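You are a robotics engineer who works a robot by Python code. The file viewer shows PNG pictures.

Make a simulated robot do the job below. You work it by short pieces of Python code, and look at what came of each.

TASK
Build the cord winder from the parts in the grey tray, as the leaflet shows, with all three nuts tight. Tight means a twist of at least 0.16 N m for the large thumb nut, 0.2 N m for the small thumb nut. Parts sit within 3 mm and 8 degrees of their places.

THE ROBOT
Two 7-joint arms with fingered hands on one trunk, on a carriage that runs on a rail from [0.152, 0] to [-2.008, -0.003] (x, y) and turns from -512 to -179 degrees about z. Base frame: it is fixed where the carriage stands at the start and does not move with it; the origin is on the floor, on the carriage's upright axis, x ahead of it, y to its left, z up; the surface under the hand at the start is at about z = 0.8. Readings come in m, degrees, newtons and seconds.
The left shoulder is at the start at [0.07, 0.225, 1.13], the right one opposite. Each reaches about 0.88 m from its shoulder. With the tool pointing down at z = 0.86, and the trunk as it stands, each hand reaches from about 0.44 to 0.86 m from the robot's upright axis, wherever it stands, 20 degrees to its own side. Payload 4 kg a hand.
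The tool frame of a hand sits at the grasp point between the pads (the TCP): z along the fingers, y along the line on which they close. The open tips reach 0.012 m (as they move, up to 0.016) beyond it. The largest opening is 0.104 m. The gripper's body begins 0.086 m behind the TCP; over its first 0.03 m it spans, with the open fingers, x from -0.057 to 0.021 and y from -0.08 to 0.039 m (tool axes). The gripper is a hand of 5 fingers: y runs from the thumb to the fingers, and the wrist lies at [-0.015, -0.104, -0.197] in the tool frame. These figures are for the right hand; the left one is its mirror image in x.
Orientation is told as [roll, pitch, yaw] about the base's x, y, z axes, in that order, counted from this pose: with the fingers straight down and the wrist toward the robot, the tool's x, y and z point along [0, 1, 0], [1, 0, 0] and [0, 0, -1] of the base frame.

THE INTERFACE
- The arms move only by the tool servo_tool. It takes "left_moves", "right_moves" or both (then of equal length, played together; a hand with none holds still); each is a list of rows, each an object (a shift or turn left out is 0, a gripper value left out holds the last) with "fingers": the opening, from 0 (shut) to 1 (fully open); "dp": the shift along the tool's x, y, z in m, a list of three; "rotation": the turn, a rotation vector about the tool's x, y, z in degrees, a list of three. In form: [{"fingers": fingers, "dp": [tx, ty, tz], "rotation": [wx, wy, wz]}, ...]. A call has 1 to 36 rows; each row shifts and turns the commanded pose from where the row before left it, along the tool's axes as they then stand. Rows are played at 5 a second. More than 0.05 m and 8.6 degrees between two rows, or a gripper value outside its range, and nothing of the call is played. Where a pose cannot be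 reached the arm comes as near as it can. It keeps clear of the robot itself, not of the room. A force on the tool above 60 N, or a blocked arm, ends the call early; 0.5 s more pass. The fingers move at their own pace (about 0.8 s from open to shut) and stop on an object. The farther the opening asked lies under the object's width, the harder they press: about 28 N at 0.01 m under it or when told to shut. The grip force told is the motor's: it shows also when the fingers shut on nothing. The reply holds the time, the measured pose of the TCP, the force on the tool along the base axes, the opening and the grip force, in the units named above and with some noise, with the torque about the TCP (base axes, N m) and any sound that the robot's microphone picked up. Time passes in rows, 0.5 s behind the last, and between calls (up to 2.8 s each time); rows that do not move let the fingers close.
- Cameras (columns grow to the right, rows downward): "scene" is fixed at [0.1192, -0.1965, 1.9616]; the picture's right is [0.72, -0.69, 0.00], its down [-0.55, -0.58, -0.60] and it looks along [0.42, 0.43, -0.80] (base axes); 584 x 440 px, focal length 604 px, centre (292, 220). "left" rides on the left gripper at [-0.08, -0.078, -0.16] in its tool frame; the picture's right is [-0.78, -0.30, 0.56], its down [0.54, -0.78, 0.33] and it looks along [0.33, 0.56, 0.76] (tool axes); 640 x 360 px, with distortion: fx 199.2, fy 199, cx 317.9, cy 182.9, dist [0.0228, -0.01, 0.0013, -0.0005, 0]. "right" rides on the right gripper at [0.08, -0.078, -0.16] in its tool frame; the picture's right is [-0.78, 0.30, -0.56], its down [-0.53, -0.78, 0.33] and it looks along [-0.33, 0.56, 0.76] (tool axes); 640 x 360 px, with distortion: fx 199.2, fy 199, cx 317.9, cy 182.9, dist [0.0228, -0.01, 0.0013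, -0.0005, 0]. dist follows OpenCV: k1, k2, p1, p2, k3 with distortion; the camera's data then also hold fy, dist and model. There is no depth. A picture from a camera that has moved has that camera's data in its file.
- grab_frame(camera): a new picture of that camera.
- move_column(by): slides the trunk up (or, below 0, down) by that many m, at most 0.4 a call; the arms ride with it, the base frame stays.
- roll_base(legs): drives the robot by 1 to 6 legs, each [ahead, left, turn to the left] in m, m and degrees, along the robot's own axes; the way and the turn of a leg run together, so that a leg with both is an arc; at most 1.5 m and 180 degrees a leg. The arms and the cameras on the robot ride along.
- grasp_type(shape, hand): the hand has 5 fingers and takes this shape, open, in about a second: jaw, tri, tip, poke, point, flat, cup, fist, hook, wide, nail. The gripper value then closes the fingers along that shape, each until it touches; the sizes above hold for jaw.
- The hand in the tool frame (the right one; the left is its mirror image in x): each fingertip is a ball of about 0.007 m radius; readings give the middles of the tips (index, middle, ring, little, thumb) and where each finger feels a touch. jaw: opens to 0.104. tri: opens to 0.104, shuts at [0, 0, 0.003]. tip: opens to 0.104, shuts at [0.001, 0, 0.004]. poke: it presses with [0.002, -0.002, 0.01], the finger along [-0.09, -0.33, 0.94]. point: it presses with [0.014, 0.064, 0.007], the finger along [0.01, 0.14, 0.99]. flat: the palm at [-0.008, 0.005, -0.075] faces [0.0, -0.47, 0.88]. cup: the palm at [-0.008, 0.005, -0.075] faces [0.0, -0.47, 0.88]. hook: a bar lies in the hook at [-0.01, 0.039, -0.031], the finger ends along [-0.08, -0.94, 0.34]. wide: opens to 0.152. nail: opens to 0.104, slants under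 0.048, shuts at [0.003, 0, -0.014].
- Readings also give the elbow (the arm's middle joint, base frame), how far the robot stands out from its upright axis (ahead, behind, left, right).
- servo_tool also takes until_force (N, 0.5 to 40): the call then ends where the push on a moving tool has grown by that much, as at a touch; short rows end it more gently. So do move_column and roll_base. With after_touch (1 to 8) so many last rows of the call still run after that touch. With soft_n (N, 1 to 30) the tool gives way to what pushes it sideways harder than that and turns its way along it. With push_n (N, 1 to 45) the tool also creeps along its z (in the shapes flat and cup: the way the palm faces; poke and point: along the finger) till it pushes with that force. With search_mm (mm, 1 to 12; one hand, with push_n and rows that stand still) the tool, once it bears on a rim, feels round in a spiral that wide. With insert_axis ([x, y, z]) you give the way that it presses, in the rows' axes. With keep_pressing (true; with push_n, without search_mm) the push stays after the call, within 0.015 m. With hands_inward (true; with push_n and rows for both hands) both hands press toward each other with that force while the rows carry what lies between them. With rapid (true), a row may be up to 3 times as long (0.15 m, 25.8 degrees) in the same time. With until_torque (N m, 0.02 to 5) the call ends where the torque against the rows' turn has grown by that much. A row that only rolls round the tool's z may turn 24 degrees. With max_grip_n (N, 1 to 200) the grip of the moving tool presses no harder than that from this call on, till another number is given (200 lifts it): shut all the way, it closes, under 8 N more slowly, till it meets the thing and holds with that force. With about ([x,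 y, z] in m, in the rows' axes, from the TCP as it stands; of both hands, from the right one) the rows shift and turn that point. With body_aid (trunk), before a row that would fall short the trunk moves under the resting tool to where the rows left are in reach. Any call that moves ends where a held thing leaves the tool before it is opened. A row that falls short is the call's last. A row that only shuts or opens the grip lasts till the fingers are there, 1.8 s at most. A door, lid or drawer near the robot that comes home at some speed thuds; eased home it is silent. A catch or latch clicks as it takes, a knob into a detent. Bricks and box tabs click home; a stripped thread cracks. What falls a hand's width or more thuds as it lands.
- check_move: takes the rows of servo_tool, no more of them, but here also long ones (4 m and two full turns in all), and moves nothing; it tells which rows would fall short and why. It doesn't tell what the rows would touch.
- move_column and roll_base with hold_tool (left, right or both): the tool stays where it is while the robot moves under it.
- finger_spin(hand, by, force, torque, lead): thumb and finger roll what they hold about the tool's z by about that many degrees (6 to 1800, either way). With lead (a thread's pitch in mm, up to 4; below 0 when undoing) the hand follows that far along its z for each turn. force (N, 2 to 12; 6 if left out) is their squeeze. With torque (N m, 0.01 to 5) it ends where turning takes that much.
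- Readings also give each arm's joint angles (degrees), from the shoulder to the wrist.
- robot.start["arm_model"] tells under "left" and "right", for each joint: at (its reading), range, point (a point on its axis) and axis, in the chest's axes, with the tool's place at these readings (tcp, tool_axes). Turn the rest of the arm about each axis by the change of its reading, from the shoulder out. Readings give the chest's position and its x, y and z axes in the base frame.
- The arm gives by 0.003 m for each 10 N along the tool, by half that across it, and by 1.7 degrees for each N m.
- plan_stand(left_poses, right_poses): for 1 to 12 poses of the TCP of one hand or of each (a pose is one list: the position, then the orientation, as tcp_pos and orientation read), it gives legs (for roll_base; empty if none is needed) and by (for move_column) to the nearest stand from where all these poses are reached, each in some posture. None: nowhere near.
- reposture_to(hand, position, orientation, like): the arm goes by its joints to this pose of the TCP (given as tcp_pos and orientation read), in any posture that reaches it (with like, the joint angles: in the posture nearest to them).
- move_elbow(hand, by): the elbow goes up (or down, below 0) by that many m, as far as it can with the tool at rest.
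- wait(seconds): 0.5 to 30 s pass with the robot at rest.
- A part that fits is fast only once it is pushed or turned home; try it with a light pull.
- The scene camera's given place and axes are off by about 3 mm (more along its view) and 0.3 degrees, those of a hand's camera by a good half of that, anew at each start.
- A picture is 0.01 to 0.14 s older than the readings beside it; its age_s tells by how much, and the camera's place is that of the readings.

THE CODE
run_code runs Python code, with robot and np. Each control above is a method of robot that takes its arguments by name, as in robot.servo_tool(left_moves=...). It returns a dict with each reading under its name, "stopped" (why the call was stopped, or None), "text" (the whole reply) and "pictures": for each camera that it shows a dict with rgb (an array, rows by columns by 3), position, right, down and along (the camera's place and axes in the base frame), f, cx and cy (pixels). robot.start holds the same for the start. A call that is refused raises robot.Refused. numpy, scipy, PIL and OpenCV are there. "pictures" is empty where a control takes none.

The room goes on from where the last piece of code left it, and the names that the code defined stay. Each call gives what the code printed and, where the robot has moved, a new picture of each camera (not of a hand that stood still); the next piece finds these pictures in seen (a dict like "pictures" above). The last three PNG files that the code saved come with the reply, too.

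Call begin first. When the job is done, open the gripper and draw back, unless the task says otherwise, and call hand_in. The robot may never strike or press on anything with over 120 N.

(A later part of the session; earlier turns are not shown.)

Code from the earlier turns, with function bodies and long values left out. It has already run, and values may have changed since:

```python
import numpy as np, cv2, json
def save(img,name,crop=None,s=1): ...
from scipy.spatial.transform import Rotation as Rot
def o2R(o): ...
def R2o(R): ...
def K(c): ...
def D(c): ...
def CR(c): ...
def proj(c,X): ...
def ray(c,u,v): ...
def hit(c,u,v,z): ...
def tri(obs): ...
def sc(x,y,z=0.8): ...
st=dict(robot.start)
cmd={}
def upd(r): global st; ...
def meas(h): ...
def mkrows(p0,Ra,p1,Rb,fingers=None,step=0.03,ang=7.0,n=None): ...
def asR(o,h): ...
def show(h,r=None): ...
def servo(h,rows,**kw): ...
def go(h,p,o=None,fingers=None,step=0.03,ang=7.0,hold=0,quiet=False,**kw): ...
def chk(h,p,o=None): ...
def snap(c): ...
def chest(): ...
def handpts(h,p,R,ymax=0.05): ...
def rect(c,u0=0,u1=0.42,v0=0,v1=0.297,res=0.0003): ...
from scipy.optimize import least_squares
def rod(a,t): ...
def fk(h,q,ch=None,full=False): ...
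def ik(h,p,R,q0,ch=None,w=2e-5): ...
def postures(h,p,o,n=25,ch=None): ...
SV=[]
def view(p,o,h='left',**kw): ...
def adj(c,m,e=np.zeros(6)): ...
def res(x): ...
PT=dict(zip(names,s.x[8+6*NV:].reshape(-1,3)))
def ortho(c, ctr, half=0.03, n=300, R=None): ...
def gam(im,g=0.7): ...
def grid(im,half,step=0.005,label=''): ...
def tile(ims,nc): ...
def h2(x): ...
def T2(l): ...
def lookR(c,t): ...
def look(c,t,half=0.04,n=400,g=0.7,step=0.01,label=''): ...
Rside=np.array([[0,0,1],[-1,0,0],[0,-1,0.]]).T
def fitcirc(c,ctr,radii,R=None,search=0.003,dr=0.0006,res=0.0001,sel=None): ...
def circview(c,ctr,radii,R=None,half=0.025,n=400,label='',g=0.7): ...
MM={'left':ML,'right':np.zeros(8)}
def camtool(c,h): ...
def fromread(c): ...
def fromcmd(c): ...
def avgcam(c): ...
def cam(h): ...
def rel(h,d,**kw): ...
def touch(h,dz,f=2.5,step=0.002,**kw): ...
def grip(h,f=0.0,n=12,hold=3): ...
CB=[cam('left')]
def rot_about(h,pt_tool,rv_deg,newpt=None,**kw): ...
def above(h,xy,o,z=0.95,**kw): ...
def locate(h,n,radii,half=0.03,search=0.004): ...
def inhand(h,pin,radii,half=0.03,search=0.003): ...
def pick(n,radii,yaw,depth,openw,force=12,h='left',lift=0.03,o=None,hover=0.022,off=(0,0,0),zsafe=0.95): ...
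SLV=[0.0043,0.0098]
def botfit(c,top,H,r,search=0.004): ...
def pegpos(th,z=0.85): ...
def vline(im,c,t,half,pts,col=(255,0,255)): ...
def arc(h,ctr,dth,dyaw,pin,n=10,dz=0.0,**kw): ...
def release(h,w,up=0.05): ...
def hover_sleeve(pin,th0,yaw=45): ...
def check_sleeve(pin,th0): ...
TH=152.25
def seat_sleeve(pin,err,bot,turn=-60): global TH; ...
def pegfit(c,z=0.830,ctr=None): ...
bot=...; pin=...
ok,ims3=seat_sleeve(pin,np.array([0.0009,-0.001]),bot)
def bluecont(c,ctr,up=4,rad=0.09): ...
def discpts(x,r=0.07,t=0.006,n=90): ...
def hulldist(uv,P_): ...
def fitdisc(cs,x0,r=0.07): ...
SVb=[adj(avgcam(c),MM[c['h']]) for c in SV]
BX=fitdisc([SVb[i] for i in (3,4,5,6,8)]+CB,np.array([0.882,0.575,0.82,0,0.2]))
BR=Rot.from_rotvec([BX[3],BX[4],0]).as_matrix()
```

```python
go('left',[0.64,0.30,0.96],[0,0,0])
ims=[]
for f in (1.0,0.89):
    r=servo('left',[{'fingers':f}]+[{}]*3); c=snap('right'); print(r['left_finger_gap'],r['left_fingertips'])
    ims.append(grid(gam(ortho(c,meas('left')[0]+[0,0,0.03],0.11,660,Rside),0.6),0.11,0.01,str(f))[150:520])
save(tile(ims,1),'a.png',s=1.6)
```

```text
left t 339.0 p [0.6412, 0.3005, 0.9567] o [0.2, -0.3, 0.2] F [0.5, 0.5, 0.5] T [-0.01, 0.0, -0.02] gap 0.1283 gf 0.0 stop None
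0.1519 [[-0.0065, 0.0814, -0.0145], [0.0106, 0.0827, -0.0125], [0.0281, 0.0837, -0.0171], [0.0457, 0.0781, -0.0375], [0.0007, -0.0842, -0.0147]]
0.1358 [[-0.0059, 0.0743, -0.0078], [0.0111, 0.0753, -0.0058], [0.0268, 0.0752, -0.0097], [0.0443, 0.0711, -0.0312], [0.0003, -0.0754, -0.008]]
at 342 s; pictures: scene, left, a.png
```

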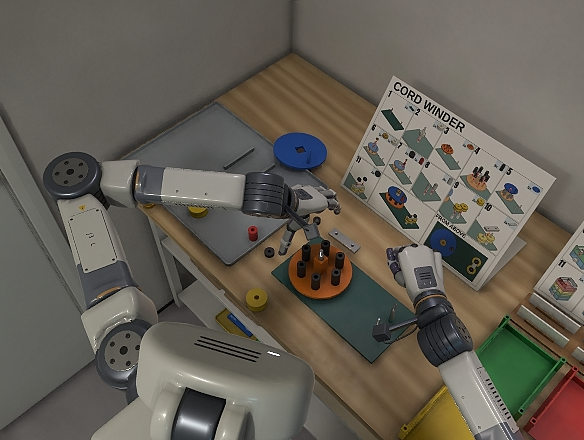

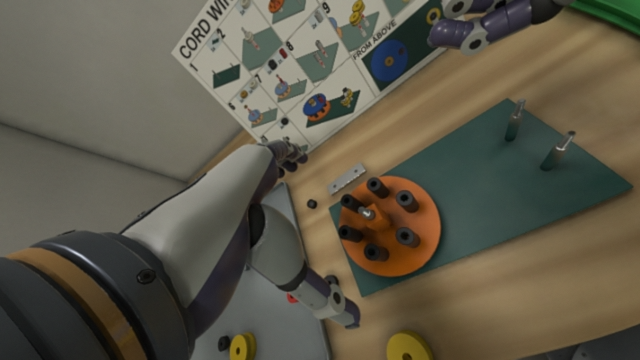

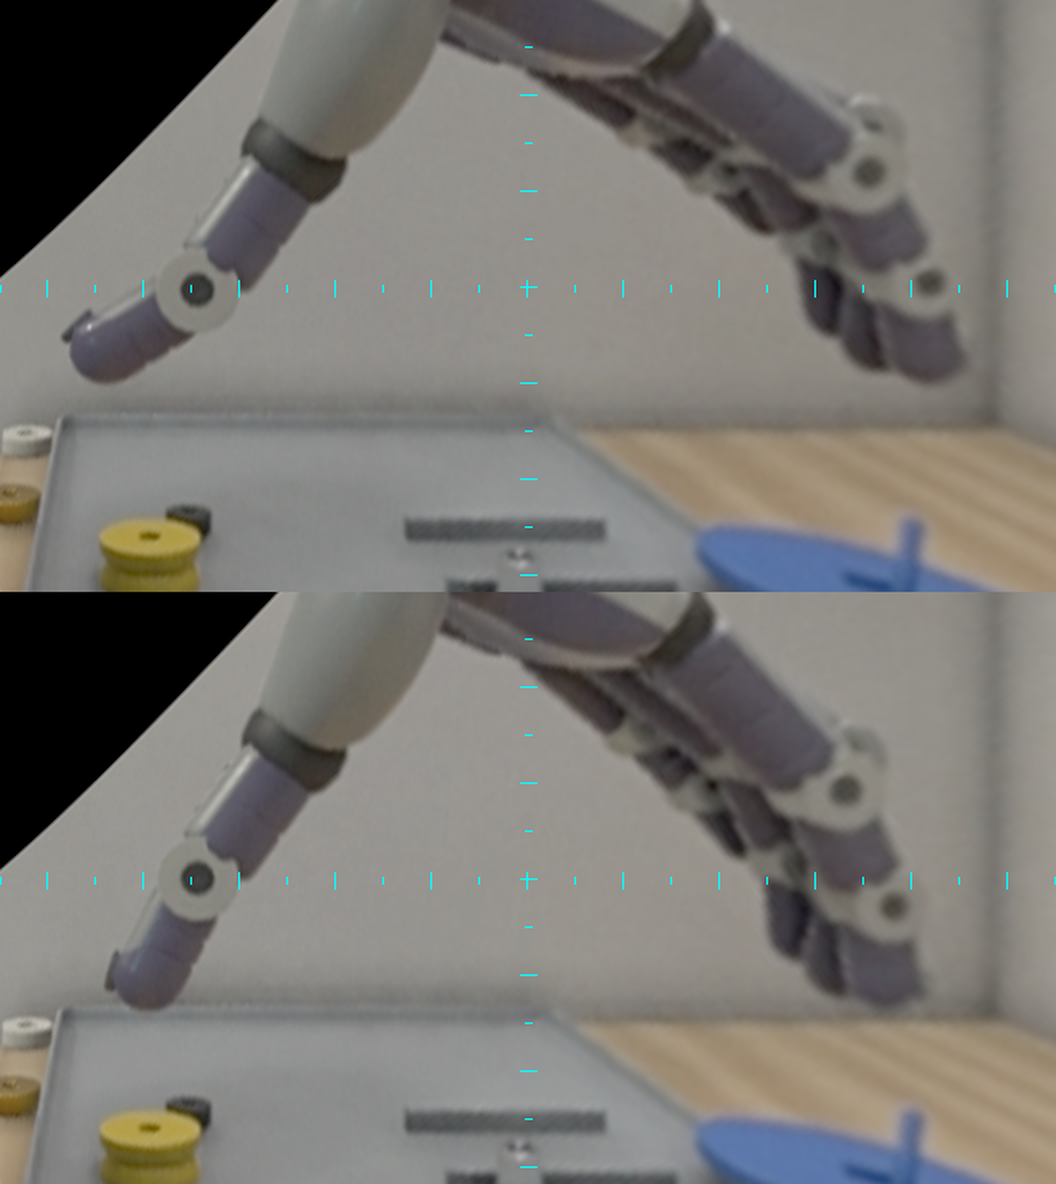

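```python
upd(robot.grasp_type(shape='tip',hand='left'))
go('left',[0.70,0.42,0.97],[0,0,30],fingers=0.27)
print(chk('left',[0.868,0.5275,0.89],[0,0,67.5]))
go('left',[0.83,0.56,0.93],[0,0,40],hold=3); CB.append(cam('left'))
go('left',[0.868,0.5275,0.885],[0,0,67.5],hold=3); CB.append(cam('left')); print(st['left_joint angles'],st['chest position'])
print(chk('left',[0.868,0.5275,0.84],[0,0,67.5]))
for c in CB[1:]: fitdisc([c],BX)
save(tile([grid(gam(ortho(c,[0.8647,0.5276,0.8206],0.04,600,BR)),0.04,0.005) for c in CB[1:]],2),'a.png')
```

```text
left t 344.8 p [0.6994, 0.4211, 0.9668] o [-0.5, 0.1, 29.9] F [0.1, -0.2, 0.1] T [0.0, 0.0, -0.03] gap 0.0289 gf 0.1 stop None
every row is in reach
left fingertips at the last pose, as now bent (base frame): [[0.877, 0.543, 0.884], [0.859, 0.527, 0.935], [0.843, 0.53, 0.943], [0.832, 0.533, 0.95], [0.861, 0.508, 0.885]]
left t 347.1 p [0.8303, 0.559, 0.9282] o [-0.2, -0.2, 40.0] F [0.8, -0.2, 0.3] T [0.06, 0.02, 0.02] gap 0.0276 gf 0.0 stop None
left t 348.9 p [0.8687, 0.5272, 0.8831] o [-0.2, 0.0, 67.6] F [-0.2, 1.2, 0.7] T [0.01, -0.04, -0.04] gap 0.0276 gf 0.1 stop None
[90.1, 35.5, -105.6, 34.8, 66.7, -68.6, 75.8] [0.1405, 0.0007, 1.1289]
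every row is in reach
left fingertips at the last pose, as now bent (base frame): [[0.877, 0.546, 0.833], [0.859, 0.527, 0.884], [0.843, 0.53, 0.893], [0.833, 0.533, 0.899], [0.861, 0.507, 0.834]]
disc [0.8824 0.5762 0.8153] [-0.9848  8.6968] med res 0.11
disc [0.882  0.582  0.7998] [ 0.4709 -0.0196] med res 1.13
at 349 s; pictures: scene, left, a.png
```

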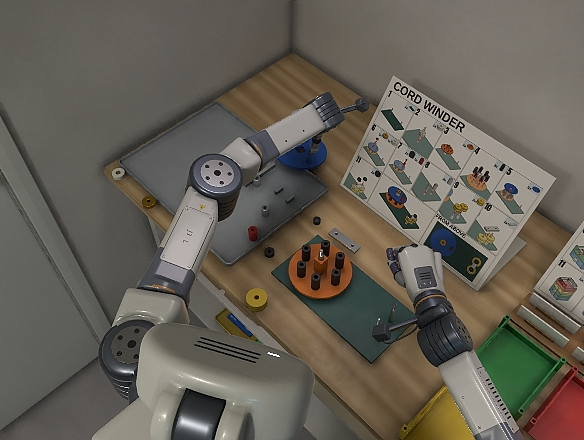

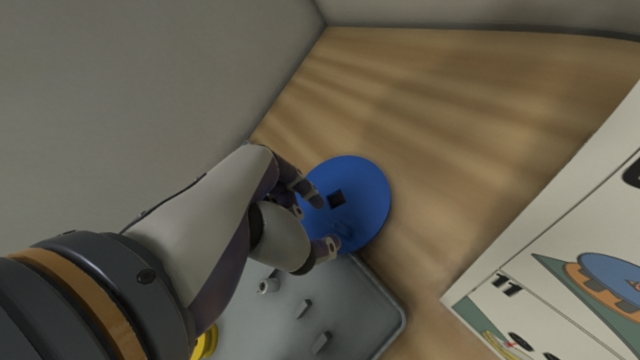

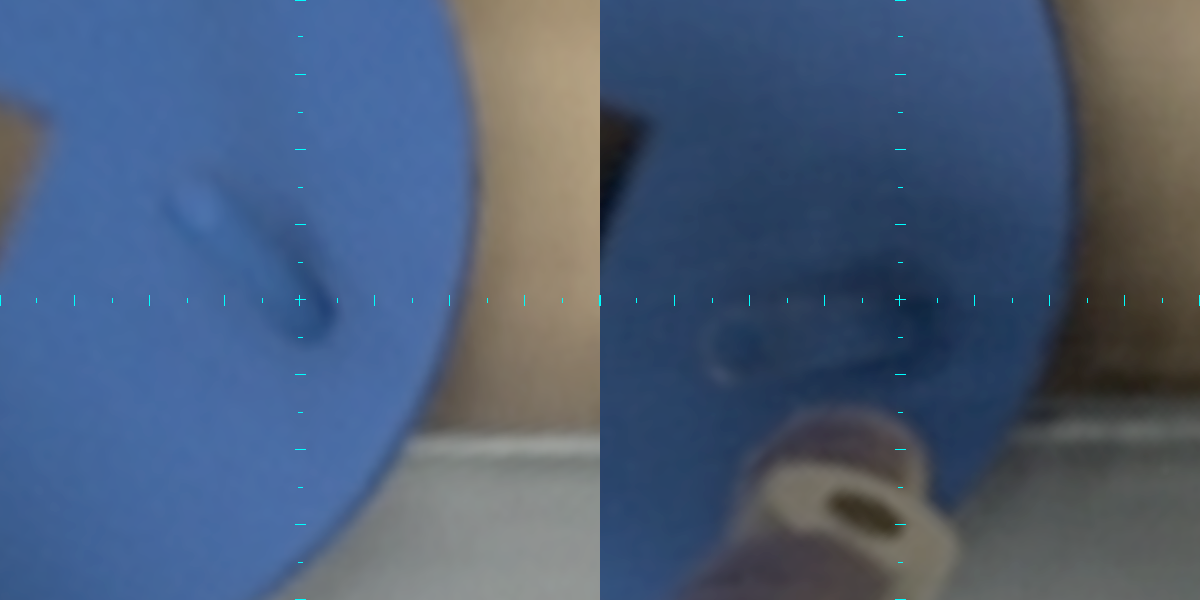

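```python
def o2px(c,ctr,half,n,R,x,y):
    X=np.array(ctr)-(y-(n-1)/2)*2*half/n*R[:,0]-(x-(n-1)/2)*2*half/n*R[:,1]; return (c,*proj(c,[X])[0])
b0=[0.8647,0.5276,0.8206]
ptop,e=tri([o2px(CB[1],b0,.04,600,BR,195,205),o2px(CB[2],b0,.04,600,BR,138,347),(SVb[5],h2(989),h2(339)),(SVb[4],h2(783),h2(224))]); print(ptop,e)
pb=np.array([0.8623,0.5269,0.821]); print((ptop-pb),np.linalg.norm(ptop-pb),BR[:,2]*np.linalg.norm(ptop-pb))
PP=pb+BR[:,2]*0.019; print(PP)
e=CB[2]['tool'][0]-cmd['left'][0]; print(e)
go('left',PP+[0,0,0.0035]-0.7*e,step=0.005,until_force=3,hold=0)
r=servo('left',[{'fingers':0.16}]+[{}]*3); show('left'); print(r['left_fingertips'])
c=cam('left'); tp,tR=c['tool']; print('PP in tool',(PP-tp)@tR)
def marks(c,t,half,pts,n=600,g=0.6):
    return vline(look(c,t,half,n,g=g),c,np.array(t),half,pts)
save(marks(c,PP,0.035,[pb+BR[:,2]*s_ for s_ in np.arange(0,0.04,0.004)]+list(tp+c['tips'][[0,4]]@tR.T),800),'a.png')
```

```text
[0.8684 0.528  0.8597] [[-0.4, 0.2], [0.7, -0.5], [0.7, 1.2], [-0.5, -0.5]]
[0.0061 0.0011 0.0387] 0.0392158409287003 [ 0.0065 -0.0002  0.0387]
[0.8655 0.5268 0.8397]
[ 0.0004 -0.0003 -0.0019]
left t 351.0 p [0.8677, 0.5271, 0.843] o [-0.2, 0.0, 67.6] F [0.3, -0.2, 0.2] T [-0.01, -0.01, -0.02] gap 0.0276 gf 0.1 stop None
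left t 352.4 p [0.8676, 0.5272, 0.8432] o [-0.2, 0.0, 67.6] F [-0.4, 0.6, -0.1] T [0.0, 0.0, 0.0] gap 0.0178 gf 0.1 stop None
[[-0.0005, 0.0161, 0.0041], [0.0087, -0.0035, -0.0478], [0.025, -0.0075, -0.0564], [0.0362, -0.0079, -0.0616], [-0.0001, -0.0166, 0.0037]]
PP in tool [ 0.0014 -0.0006  0.0039]
at 352 s; pictures: scene, left, a.png
```

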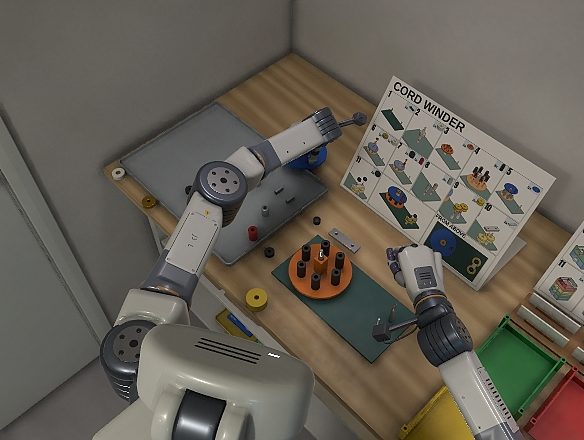

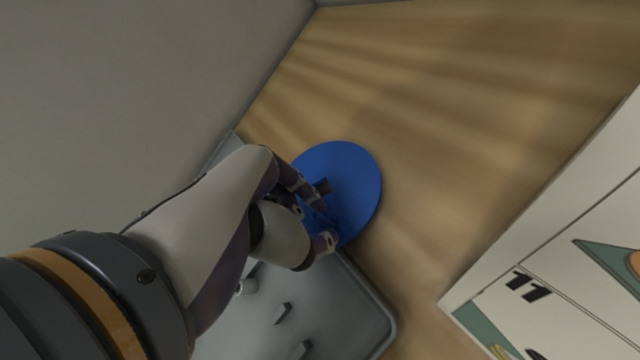

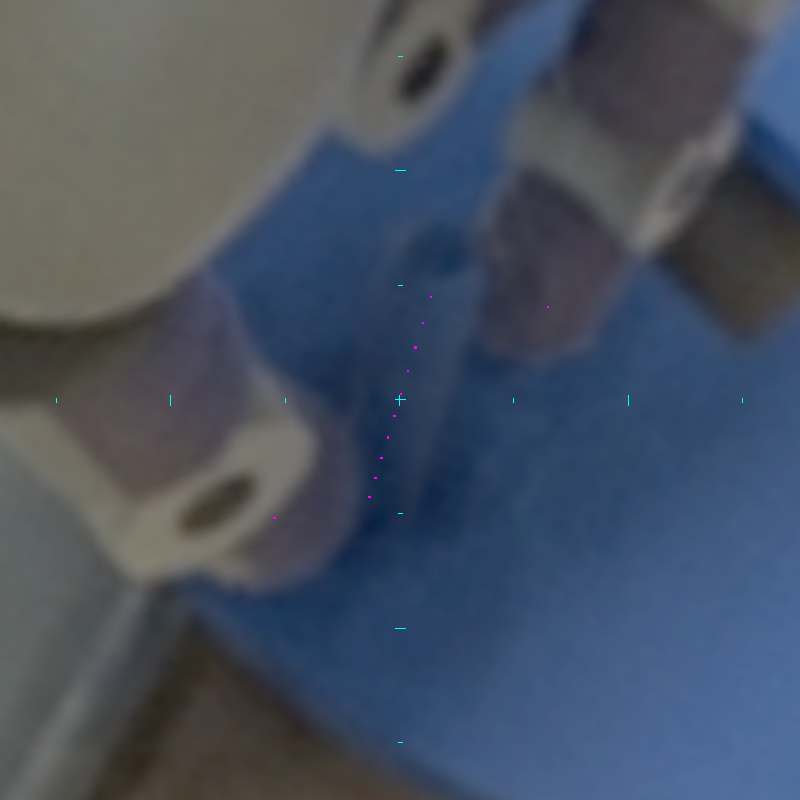

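```python
rel('left',cmd['left'][1]@[0.0017,-0.0003,0],hold=2)
c=cam('left'); tp,tR=c['tool']; print('PP in tool',(PP-tp)@tR)
grip('left',0.0,6,hold=4)
c=cam('left'); tp,tR=c['tool']
im1=marks(c,PP,0.035,[pb+BR[:,2]*s_ for s_ in np.arange(0,0.04,0.004)]+list(tp+c['tips'][[0,4]]@tR.T),600)
save(im1,'a.png')
```

```text
left t 353.1 p [0.864, 0.5277, 0.8427] o [-0.1, 0.0, 67.6] F [-0.3, -0.4, 0.1] T [-0.04, -0.01, -0.01] gap 0.0178 gf 0.0 stop None
PP in tool [-0.0016 -0.0002  0.0033]
left t 355.0 p [0.8641, 0.5277, 0.8426] o [-0.2, 0.1, 67.6] F [-0.4, 0.9, -0.3] T [0.01, -0.01, 0.01] gap 0.0038 gf 5.7 stop None
[[-0.0013, 0.0065, 0.0044], [0.0086, -0.0026, -0.0557], [0.0243, -0.0057, -0.0638], [0.0372, -0.006, -0.069], [-0.0004, -0.0104, 0.002]] [('left_touch', [[-0.0031, 0.0019, 0.005], None, None, None, [-0.0022, -0.006, 0.0033]])]
at 355 s; pictures: scene, left, a.png
```

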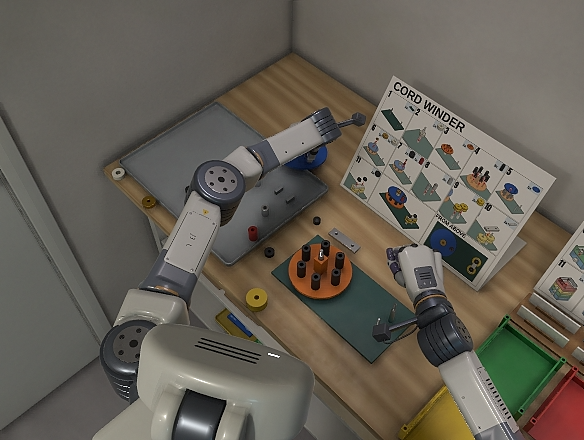

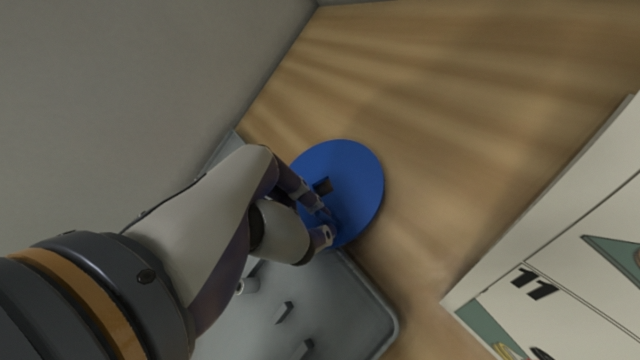

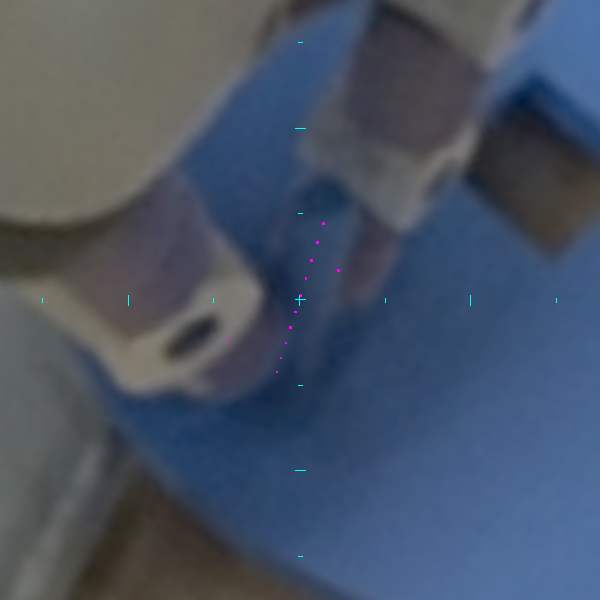

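```python
def tool(h): 
    c=cam(h); return c['tool']
def fine(h,target,tol=0.0005,it=5,gain=0.7,axes=(1,1,1),verbose=True):
    for i in range(it):
        e=(np.array(target)-tool(h)[0])*np.array(axes)
        if verbose: print('  fine err',(e*1000).round(1),'read-cmd',((meas(h)[0]-cmd[h][0])*1000).round(1))
        if np.linalg.norm(e)<tol: break
        go(h,cmd[h][0]+gain*e,hold=1,quiet=True)
    return e
tgt=tp+tR@[-0.0021,-0.001,0]
r=servo('left',[{'fingers':0.16}]+[{}]*2)
fine('left',tgt,axes=(1,1,0))
grip('left',0.0,6,hold=4)
c=cam('left'); tp,tR=c['tool']; print('PP in tool',(PP-tp)@tR)
for i in range(3): r=upd(robot.wait(seconds=0.5)); print(r['left_touch'],r['left_fingertips'][0],r['left_fingertips'][4])
save(marks(c,PP,0.035,[pb+BR[:,2]*s_ for s_ in np.arange(0,0.04,0.004)]+list(tp+c['tips'][[0,4]]@tR.T),600),'a.png')
```

```text
fine err [ 1.6 -1.5  0. ] read-cmd [ 0.6  0.1 -2.4]
  fine err [0.2 0.4 0. ] read-cmd [ 1.1 -1.2 -2.6]
left t 359.2 p [0.8655, 0.5255, 0.8417] o [-0.2, 0.0, 67.6] F [0.8, -0.3, 0.0] T [-0.02, -0.04, 0.02] gap 0.004 gf 6.0 stop None
[[-0.0011, 0.0069, 0.0038], [0.0075, -0.0035, -0.0578], [0.0252, -0.0067, -0.0638], [0.0362, -0.0068, -0.0684], [-0.0004, -0.0099, 0.0027]] [('left_touch', [[-0.0023, 0.0022, 0.0043], None, None, None, [-0.0021, -0.0047, 0.0032]])]
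PP in tool [0.0002 0.001  0.0025]
[[-0.0021, 0.0024, 0.0047], None, None, None, [-0.0021, -0.0048, 0.0034]] [-0.0011, 0.0069, 0.0038] [-0.0004, -0.0099, 0.0027]
[[-0.0023, 0.0037, 0.004], None, None, None, [-0.0026, -0.0047, 0.0027]] [-0.0011, 0.0069, 0.0038] [-0.0004, -0.0099, 0.0027]
[[-0.0018, 0.0032, 0.0033], None, None, None, [-0.0025, -0.0047, 0.0029]] [-0.0011, 0.0069, 0.0038] [-0.0004, -0.0099, 0.0027]
at 361 s; pictures: scene, a.png
```

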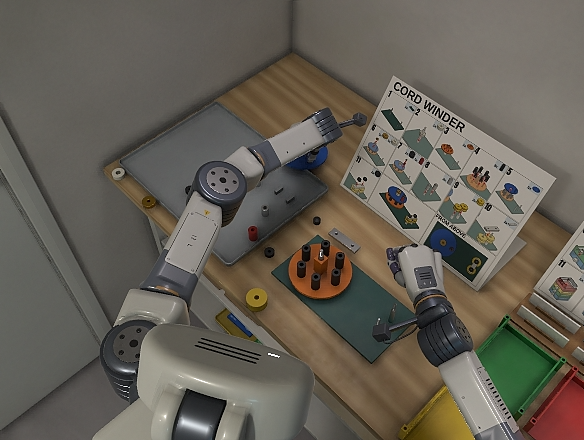

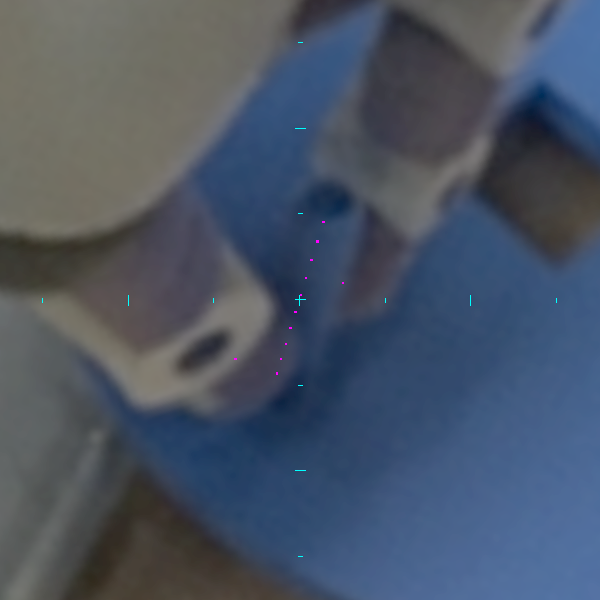

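```python
def touches(h,n=4):
    T=[]
    for i in range(n):
        r=upd(robot.wait(seconds=0.5)); T.append([t if t is not None else [np.nan]*3 for t in r.get(h+'_touch',[None]*5)])
    T=np.array(T,float); m=np.array([np.nanmean(T[:,k],0) if np.isfinite(T[:,k,0]).any() else [np.nan]*3 for k in range(5)])
    print('touch',{k:(m[k]*1000).round(1).tolist() for k in range(5) if np.isfinite(m[k,0])},'tips',(np.array(r[h+'_fingertips'])[[0,1,4]]*1000).round(1).tolist()); return m
r=servo('left',[{'fingers':0.16}]+[{}]*2)
rel('left',cmd['left'][1]@[-0.002,0,0],hold=1)
grip('left',0.0,6,hold=4); touches('left')
c=cam('left'); tp,tR=c['tool']
save(marks(c,PP,0.035,[pb+BR[:,2]*s_ for s_ in np.arange(0,0.04,0.004)]+list(tp+c['tips'][[0,4]]@tR.T),600),'a.png')
```

```text
left t 363.0 p [0.8678, 0.5247, 0.8413] o [-0.2, 0.1, 67.6] F [-1.0, -0.9, 0.9] T [-0.02, 0.03, -0.01] gap 0.0166 gf 0.1 stop None
left t 364.9 p [0.8676, 0.5249, 0.8408] o [-0.1, 0.1, 67.6] F [0.8, 0.3, -0.3] T [-0.03, 0.01, 0.01] gap 0.0059 gf 6.1 stop None
[[-0.0013, 0.0086, 0.0043], [0.0077, -0.0024, -0.0571], [0.0245, -0.0077, -0.0636], [0.0365, -0.0063, -0.07], [-0.0001, -0.0105, 0.0022]] [('left_touch', [[-0.0002, 0.0026, 0.004], None, None, None, [-0.0001, -0.0053, 0.0024]])]
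touch {0: [0.3, 2.9, 2.9], 4: [-0.2, -5.0, 2.9]} tips [[-1.3, 8.6, 4.3], [8.0, -2.6, -57.8], [-0.1, -10.5, 2.2]]
at 367 s; pictures: scene, a.png
```

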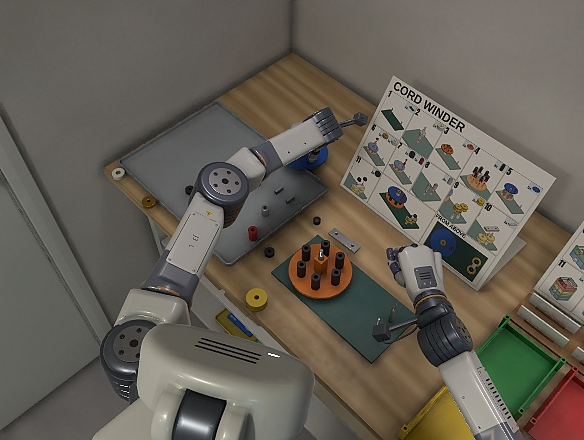

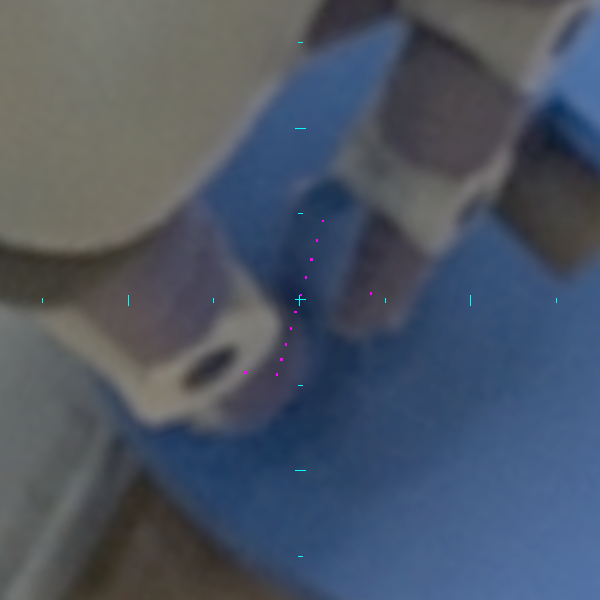

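```python
grip('left',0.0,24,hold=3); touches('left',2)
rel('left',[0,0,0.015],step=0.003,hold=3); touches('left',2)
c=cam('left'); cr=cam('right'); cs_=snap('scene')
save(tile([look(c,BX[:3],0.1,600),look(cr,BX[:3]+[0,0,0.02],0.1,600)],2),'a.png')
```

```text
left t 368.0 p [0.8676, 0.5248, 0.841] o [-0.2, 0.0, 67.6] F [0.1, -0.6, -0.1] T [0.0, 0.02, 0.0] gap 0.0052 gf 10.7 stop None
[[-0.0022, 0.0068, 0.0037], [0.008, -0.0026, -0.0578], [0.0247, -0.0033, -0.0658], [0.0388, -0.0059, -0.0704], [-0.0004, -0.0096, 0.002]] [('left_touch', [[-0.0011, 0.0025, 0.0031], None, None, None, [-0.0004, -0.0048, 0.0013]])]
touch {0: [-1.4, 3.0, 2.9], 4: [0.0, -5.2, 2.2]} tips [[-3.0, 7.1, 3.9], [7.8, -1.9, -58.8], [-1.2, -10.9, 2.6]]
left t 370.7 p [0.867, 0.5254, 0.8575] o [-0.2, 0.1, 67.6] F [0.8, -0.4, -0.4] T [-0.04, 0.03, 0.01] gap 0.0061 gf 10.6 stop None
touch {0: [-0.8, 4.0, 2.9], 4: [0.2, -4.1, 3.4]} tips [[-3.0, 7.1, 3.9], [7.8, -1.9, -58.8], [-1.2, -9.1, 2.0]]
at 372 s; pictures: scene, left, a.png
```

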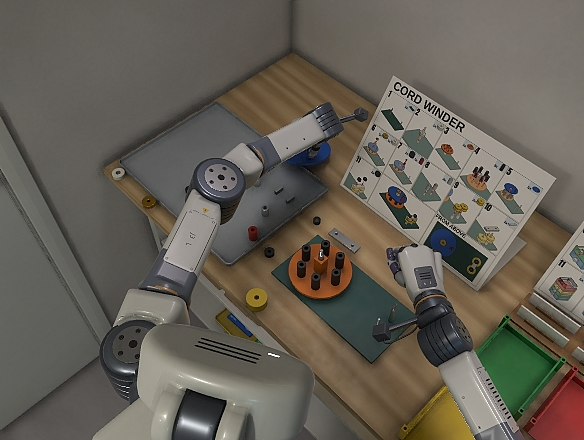

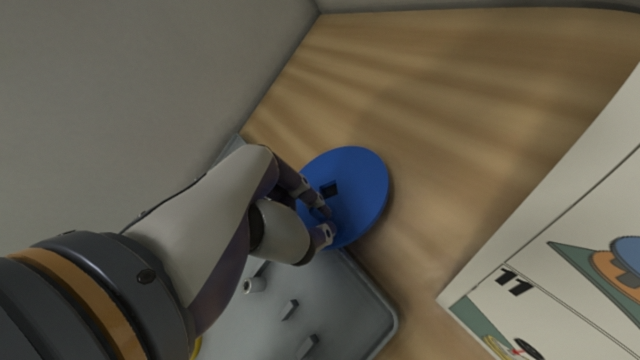

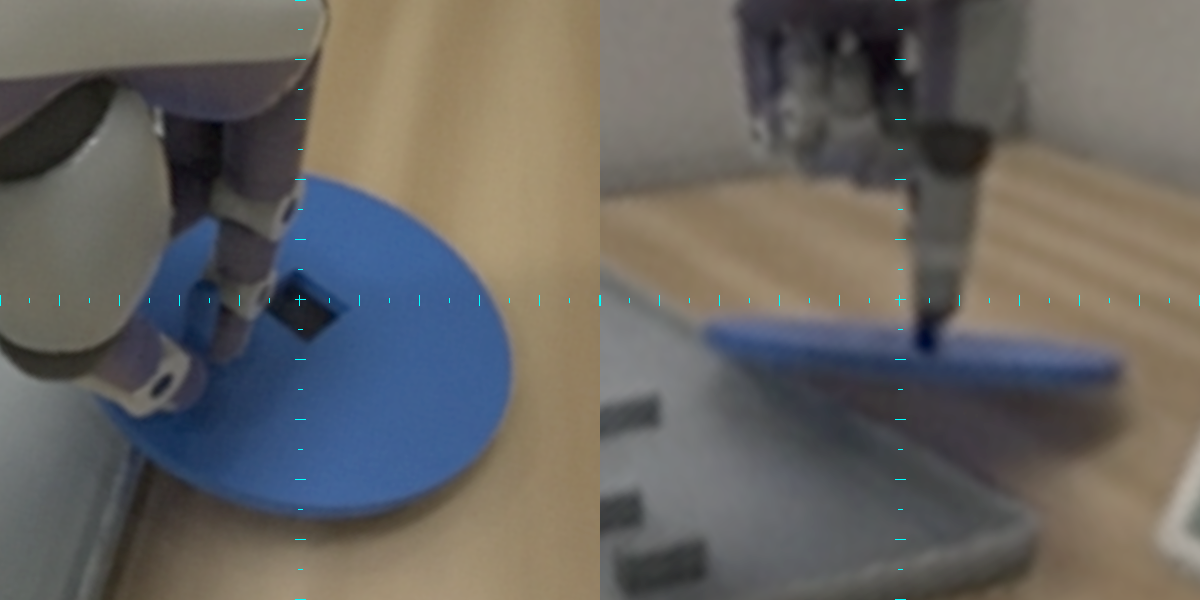

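```python
rel('left',[0,0,-0.012],step=0.003,hold=2); touches('left',2)
def T2(l): return tri([(SVb[i],h2(x),h2(y)) for i,x,y in l])
print(T2([(5,756,439),(6,940,364),(7,1039,142)]),T2([(5,741,571),(6,925,518),(7,990,281)]))
print(T2([(5,870,453),(6,1128,376),(7,1238,133)]),T2([(5,864,612),(6,1126,569),(7,1199,302)]))
print('rim',T2([(3,777,144),(2,683,269),(8,774,130),(4,932,211)]))
c=cam('left'); cr=cam('right'); cs_=snap('scene')
save(tile([grid(gam(ortho(SVb[5],[0.80,0.62,0.815],0.13,600)),0.13,0.01),look(cr,BX[:3]+[0,0,0.02],0.1,600)],2),'a.png')
```

```text
left t 373.0 p [0.8677, 0.5244, 0.8439] o [-0.2, 0.1, 67.6] F [-0.2, 0.1, -0.4] T [0.01, 0.0, -0.03] gap 0.0054 gf 10.8 stop None
touch {0: [-1.2, 2.8, 3.2], 4: [-1.5, -3.8, 3.0]} tips [[-3.0, 7.1, 3.9], [7.8, -1.9, -58.8], [-1.6, -9.9, 2.4]]
(array([0.803 , 0.6683, 0.8183]), [[-0.0, -0.0], [-0.1, 0.0], [0.1, 0.0]]) (array([0.7037, 0.6674, 0.8172]), [[0.1, -0.1], [-0.7, 0.1], [0.6, -0.1]])
(array([0.8037, 0.5879, 0.8175]), [[0.2, -0.2], [-0.5, 0.5], [0.3, -0.3]]) (array([0.7043, 0.587 , 0.8163]), [[0.3, -0.4], [-0.6, 0.7], [0.3, -0.4]])
rim (array([0.8439, 0.4368, 0.8174]), [[-0.8, -0.6], [0.9, -0.3], [-0.4, 0.3], [0.1, 0.8]])
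at 374 s; pictures: scene, left, a.png
```

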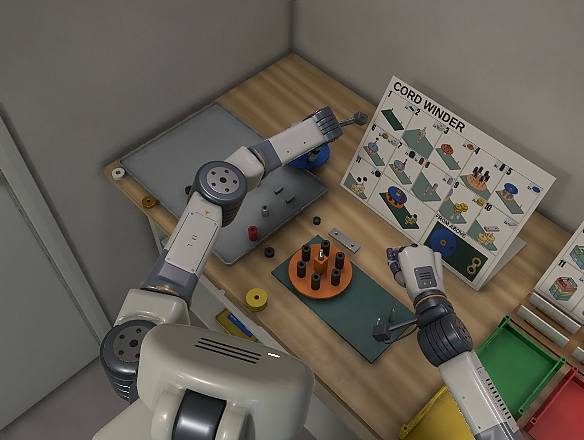

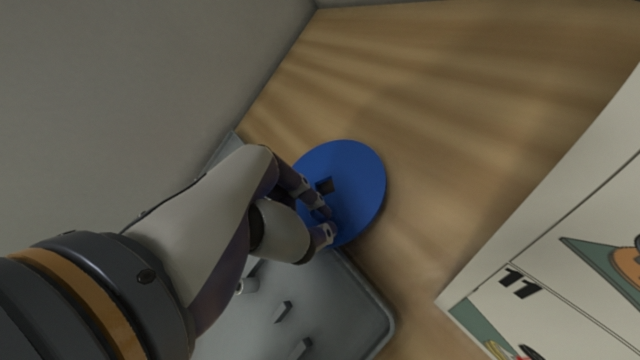

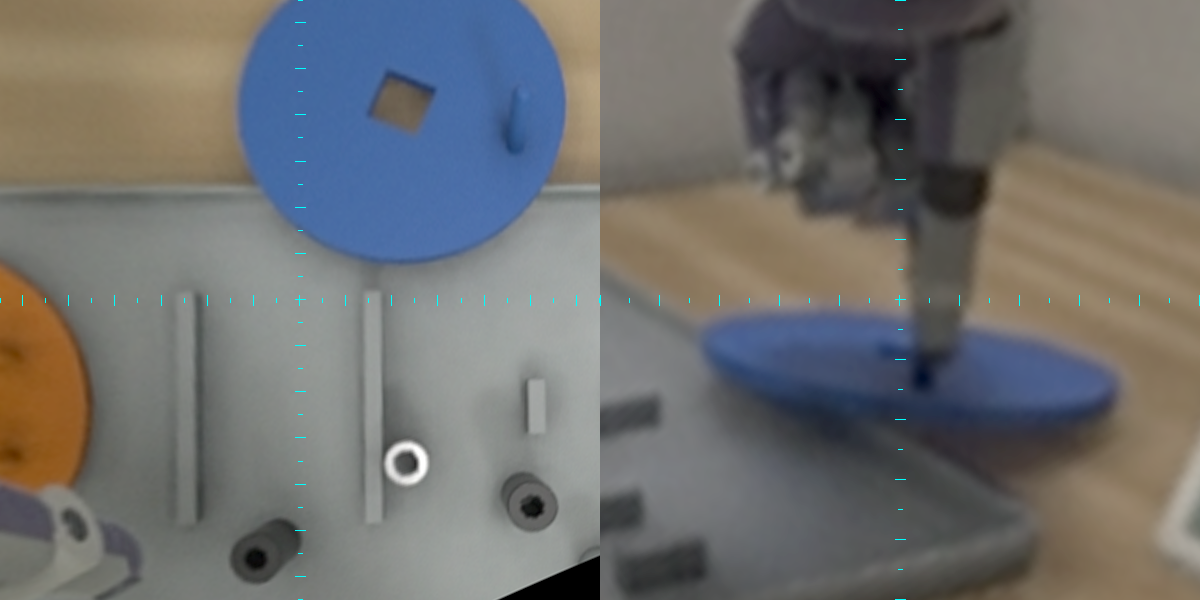

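```python
r=rel('left',[-0.025,0.045,0.002],step=0.004,until_force=4); touches('left',2)
c=cam('left'); cr=cam('right'); t_=BX[:3]+[-0.025,0.045,0.01]
save(tile([look(c,t_,0.11,600),look(cr,t_,0.12,600)],2),'a.png')
```

```text
left t 377.0 p [0.8413, 0.5695, 0.8469] o [-0.2, 0.1, 67.6] F [0.6, -0.6, 0.4] T [0.01, 0.02, -0.03] gap 0.0054 gf 10.7 stop None
touch {0: [-1.0, 3.2, 3.2], 4: [-0.9, -4.0, 3.2]} tips [[-3.0, 7.1, 3.9], [7.8, -1.9, -58.8], [-1.6, -9.9, 2.4]]
at 378 s; pictures: scene, left, a.png
```

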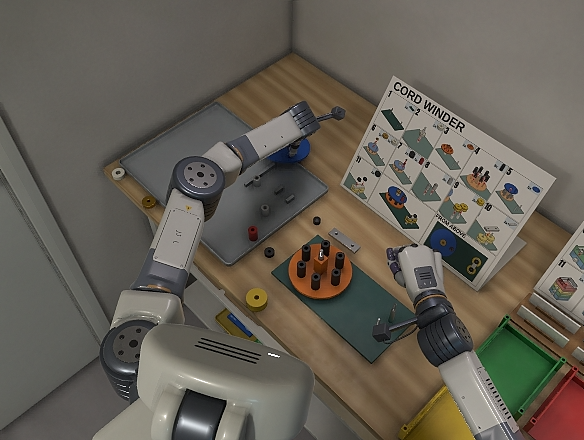

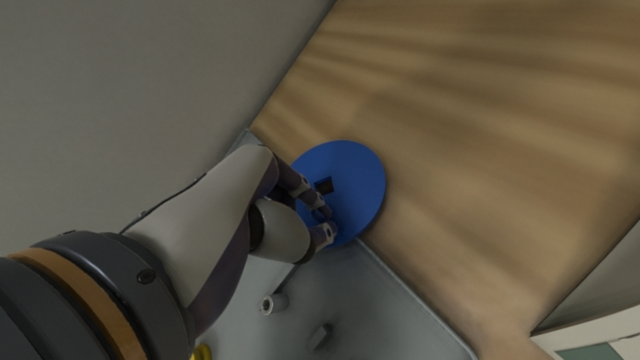

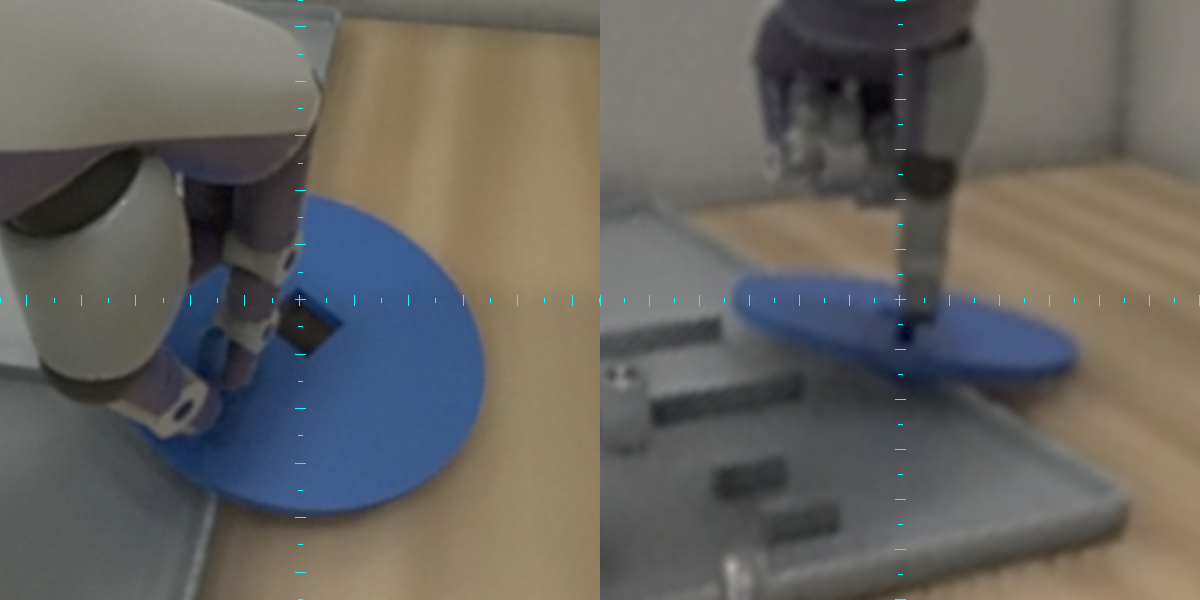

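```python
r=rel('left',[-0.033,0.022,0.001],step=0.004,until_force=4); touches('left',1)
cr=cam('right'); t_=BX[:3]+[-0.058,0.067,0.01]; im1=look(cr,t_,0.12,600)
if not r['stopped']:
    r=rel('left',[-0.030,0.002,0.0],step=0.004,until_force=4); touches('left',1)
c=cam('left'); cr=cam('right'); t_=BX[:3]+[-0.088,0.069,0.01]
save(tile([im1,look(cr,t_,0.12,600)],2),'a.png')
```

```text
left t 380.6 p [0.8101, 0.5925, 0.8478] o [-0.1, -0.1, 67.6] F [-0.2, -0.3, 0.1] T [-0.02, -0.03, -0.02] gap 0.0054 gf 10.7 stop None
touch {0: [-0.5, 3.1, 4.2], 4: [-1.1, -4.1, 2.6]} tips [[-3.0, 7.1, 3.9], [7.8, -1.9, -58.8], [-1.6, -9.9, 2.4]]
left t 383.1 p [0.7779, 0.5941, 0.849] o [-0.3, -0.2, 67.6] F [0.2, 0.4, -0.9] T [0.01, -0.02, -0.01] gap 0.0054 gf 11.1 stop None
touch {0: [-0.8, 3.3, 3.3], 4: [-0.9, -3.5, 2.1]} tips [[-3.0, 7.1, 3.9], [7.8, -1.9, -58.8], [-1.6, -9.9, 2.4]]
at 384 s; pictures: scene, left, a.png
```

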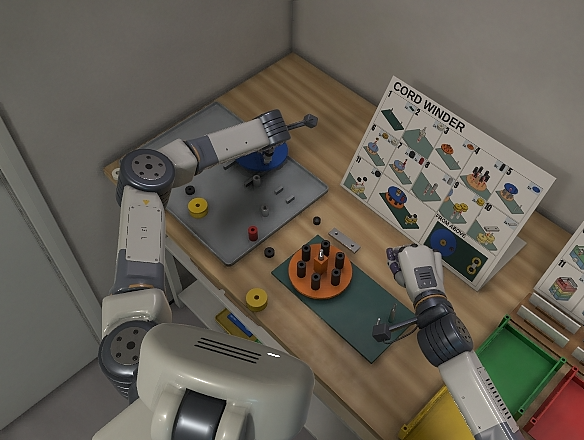

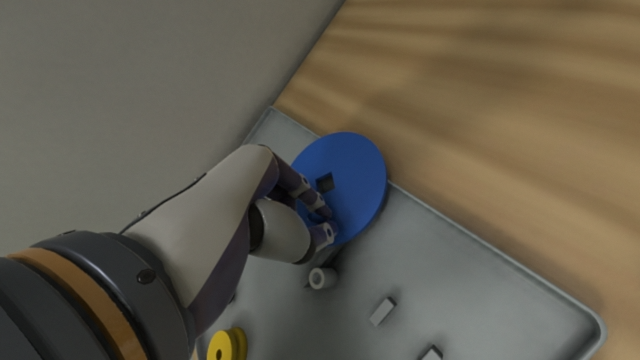

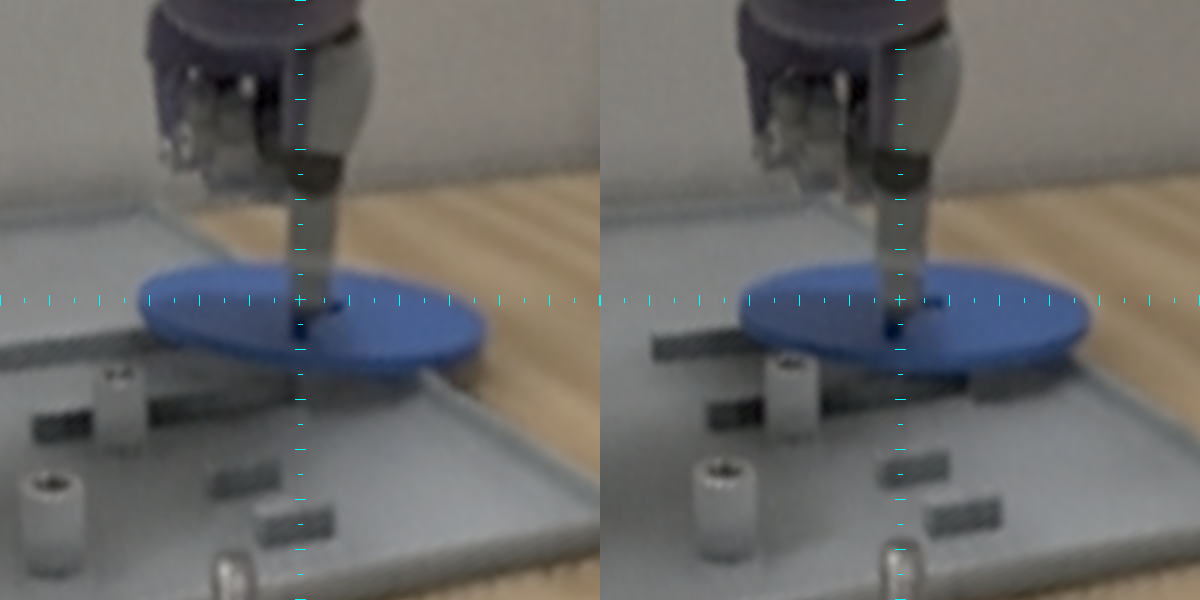

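```python
r=touch('left',0.003,f=2,step=0.001)
release('left',0.026,0.06)
go('left',[0.76,0.70,0.95],[0,0,45],hold=3); CB=[cam('left')]
go('left',[0.72,0.70,0.95],[0,0,15],hold=3); CB.append(cam('left'))
BX=fitdisc(CB,np.array([0.797,0.644,0.824,0,0.0])); BR=Rot.from_rotvec([BX[3],BX[4],0]).as_matrix()
save(tile([grid(gam(ortho(c,BX[:3],0.1,600,BR)),0.1,0.01) for c in CB],2),'a.png')
```

```text
left t 385.1 p [0.7808, 0.593, 0.8456] o [-0.3, 0.1, 67.7] F [0.1, 0.2, 0.3] T [0.0, -0.01, 0.04] gap 0.0003 gf 9.6 stop stopped in row 3 (left hand): the held thing left the tool; the commanded pose is now the measured one
left t 389.5 p [0.7591, 0.701, 0.9516] o [0.1, 0.1, 45.1] F [0.1, -0.5, -1.3] T [0.02, -0.02, 0.0] gap 0.0258 gf 0.1 stop None
left t 391.2 p [0.719, 0.7002, 0.951] o [0.4, -0.2, 15.1] F [0.5, 0.1, 1.5] T [0.02, 0.01, 0.02] gap 0.0258 gf 0.0 stop None
disc [0.7955 0.6407 0.8235] [-0.303   1.2635] med res 0.14
at 391 s; pictures: scene, left, a.png
```

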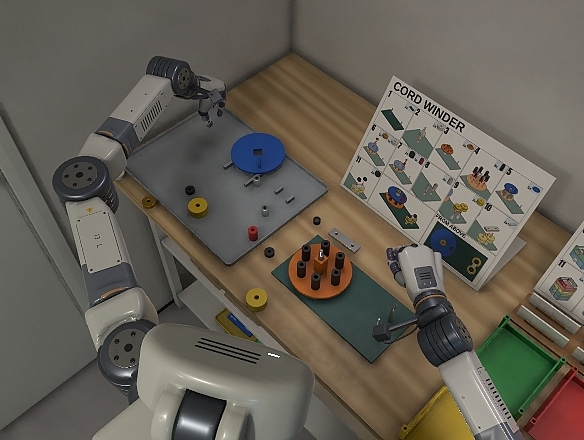

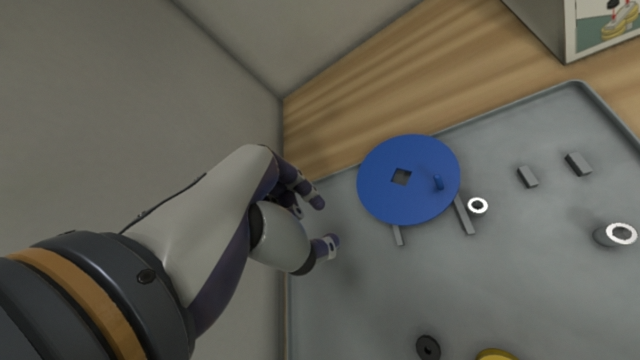

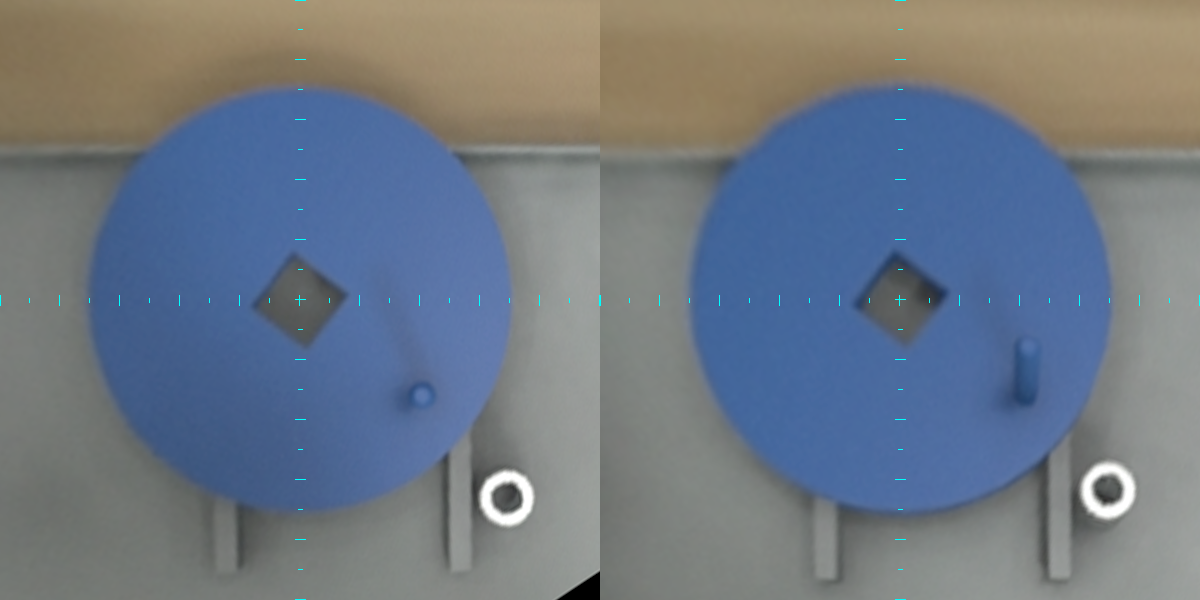

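```python
upd(robot.grasp_type(shape='wide',hand='left'))
print(chk('left',[0.7955,0.6407,0.8135],[0,0,12]))
go('left',[0.7955,0.6407,0.90],[0,0,12],fingers=1.0)
go('left',[0.7955,0.6407,0.84],step=0.01,hold=2)
c=cam('left'); p_,rr=fitcirc(c,BX[:3],[0.070],search=0.005,res=0.0002); tp,tR=c['tool']; print(p_,rr,(p_-tp)@tR); im1=circview(c,p_,rr,half=0.11,n=600)
e=(p_-tp); r=go('left',cmd['left'][0]+[e[0],e[1],0.8135-tp[2]],step=0.004,until_force=3); print(st['left_joint angles'],st['chest position'])
c=cam('left'); p_,rr=fitcirc(c,BX[:3],[0.070],search=0.005,res=0.0002); tp,tR=c['tool']; print(p_,rr,(p_-tp)@tR)
save(tile([circview(c,p_,rr,half=0.11,n=600),look(cam('right'),BX[:3],0.12,600)],2),'a.png')
```

```text
every row is in reach
left fingertips at the last pose, as now bent (base frame): [[0.874, 0.652, 0.825], [0.868, 0.668, 0.824], [0.864, 0.686, 0.827], [0.855, 0.702, 0.844], [0.714, 0.626, 0.826]]
left t 393.5 p [0.7944, 0.6435, 0.9004] o [0.1, 0.0, 12.0] F [-0.6, 1.0, 0.7] T [0.01, 0.0, -0.02] gap 0.1519 gf 0.0 stop None
left t 395.2 p [0.7943, 0.6433, 0.8389] o [0.2, 0.0, 11.9] F [-0.1, 0.5, -0.6] T [-0.01, 0.0, 0.0] gap 0.1519 gf 0.0 stop None
[0.7953 0.6407 0.8235] [0.0702] [-0.0025  0.0008  0.0157]
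left t 397.0 p [0.7975, 0.6392, 0.814] o [0.2, 0.0, 11.9] F [0.6, -0.3, 0.2] T [-0.01, -0.01, 0.02] gap 0.1519 gf 0.1 stop None
[76.3, 56.6, -91.5, 35.6, 105.1, -40.0, -14.7] [0.1404, 0.0001, 1.1321]
[0.7959 0.6411 0.8235] [0.0706] [ 0.0018  0.0001 -0.0092]
at 397 s; pictures: scene, left, a.png
```

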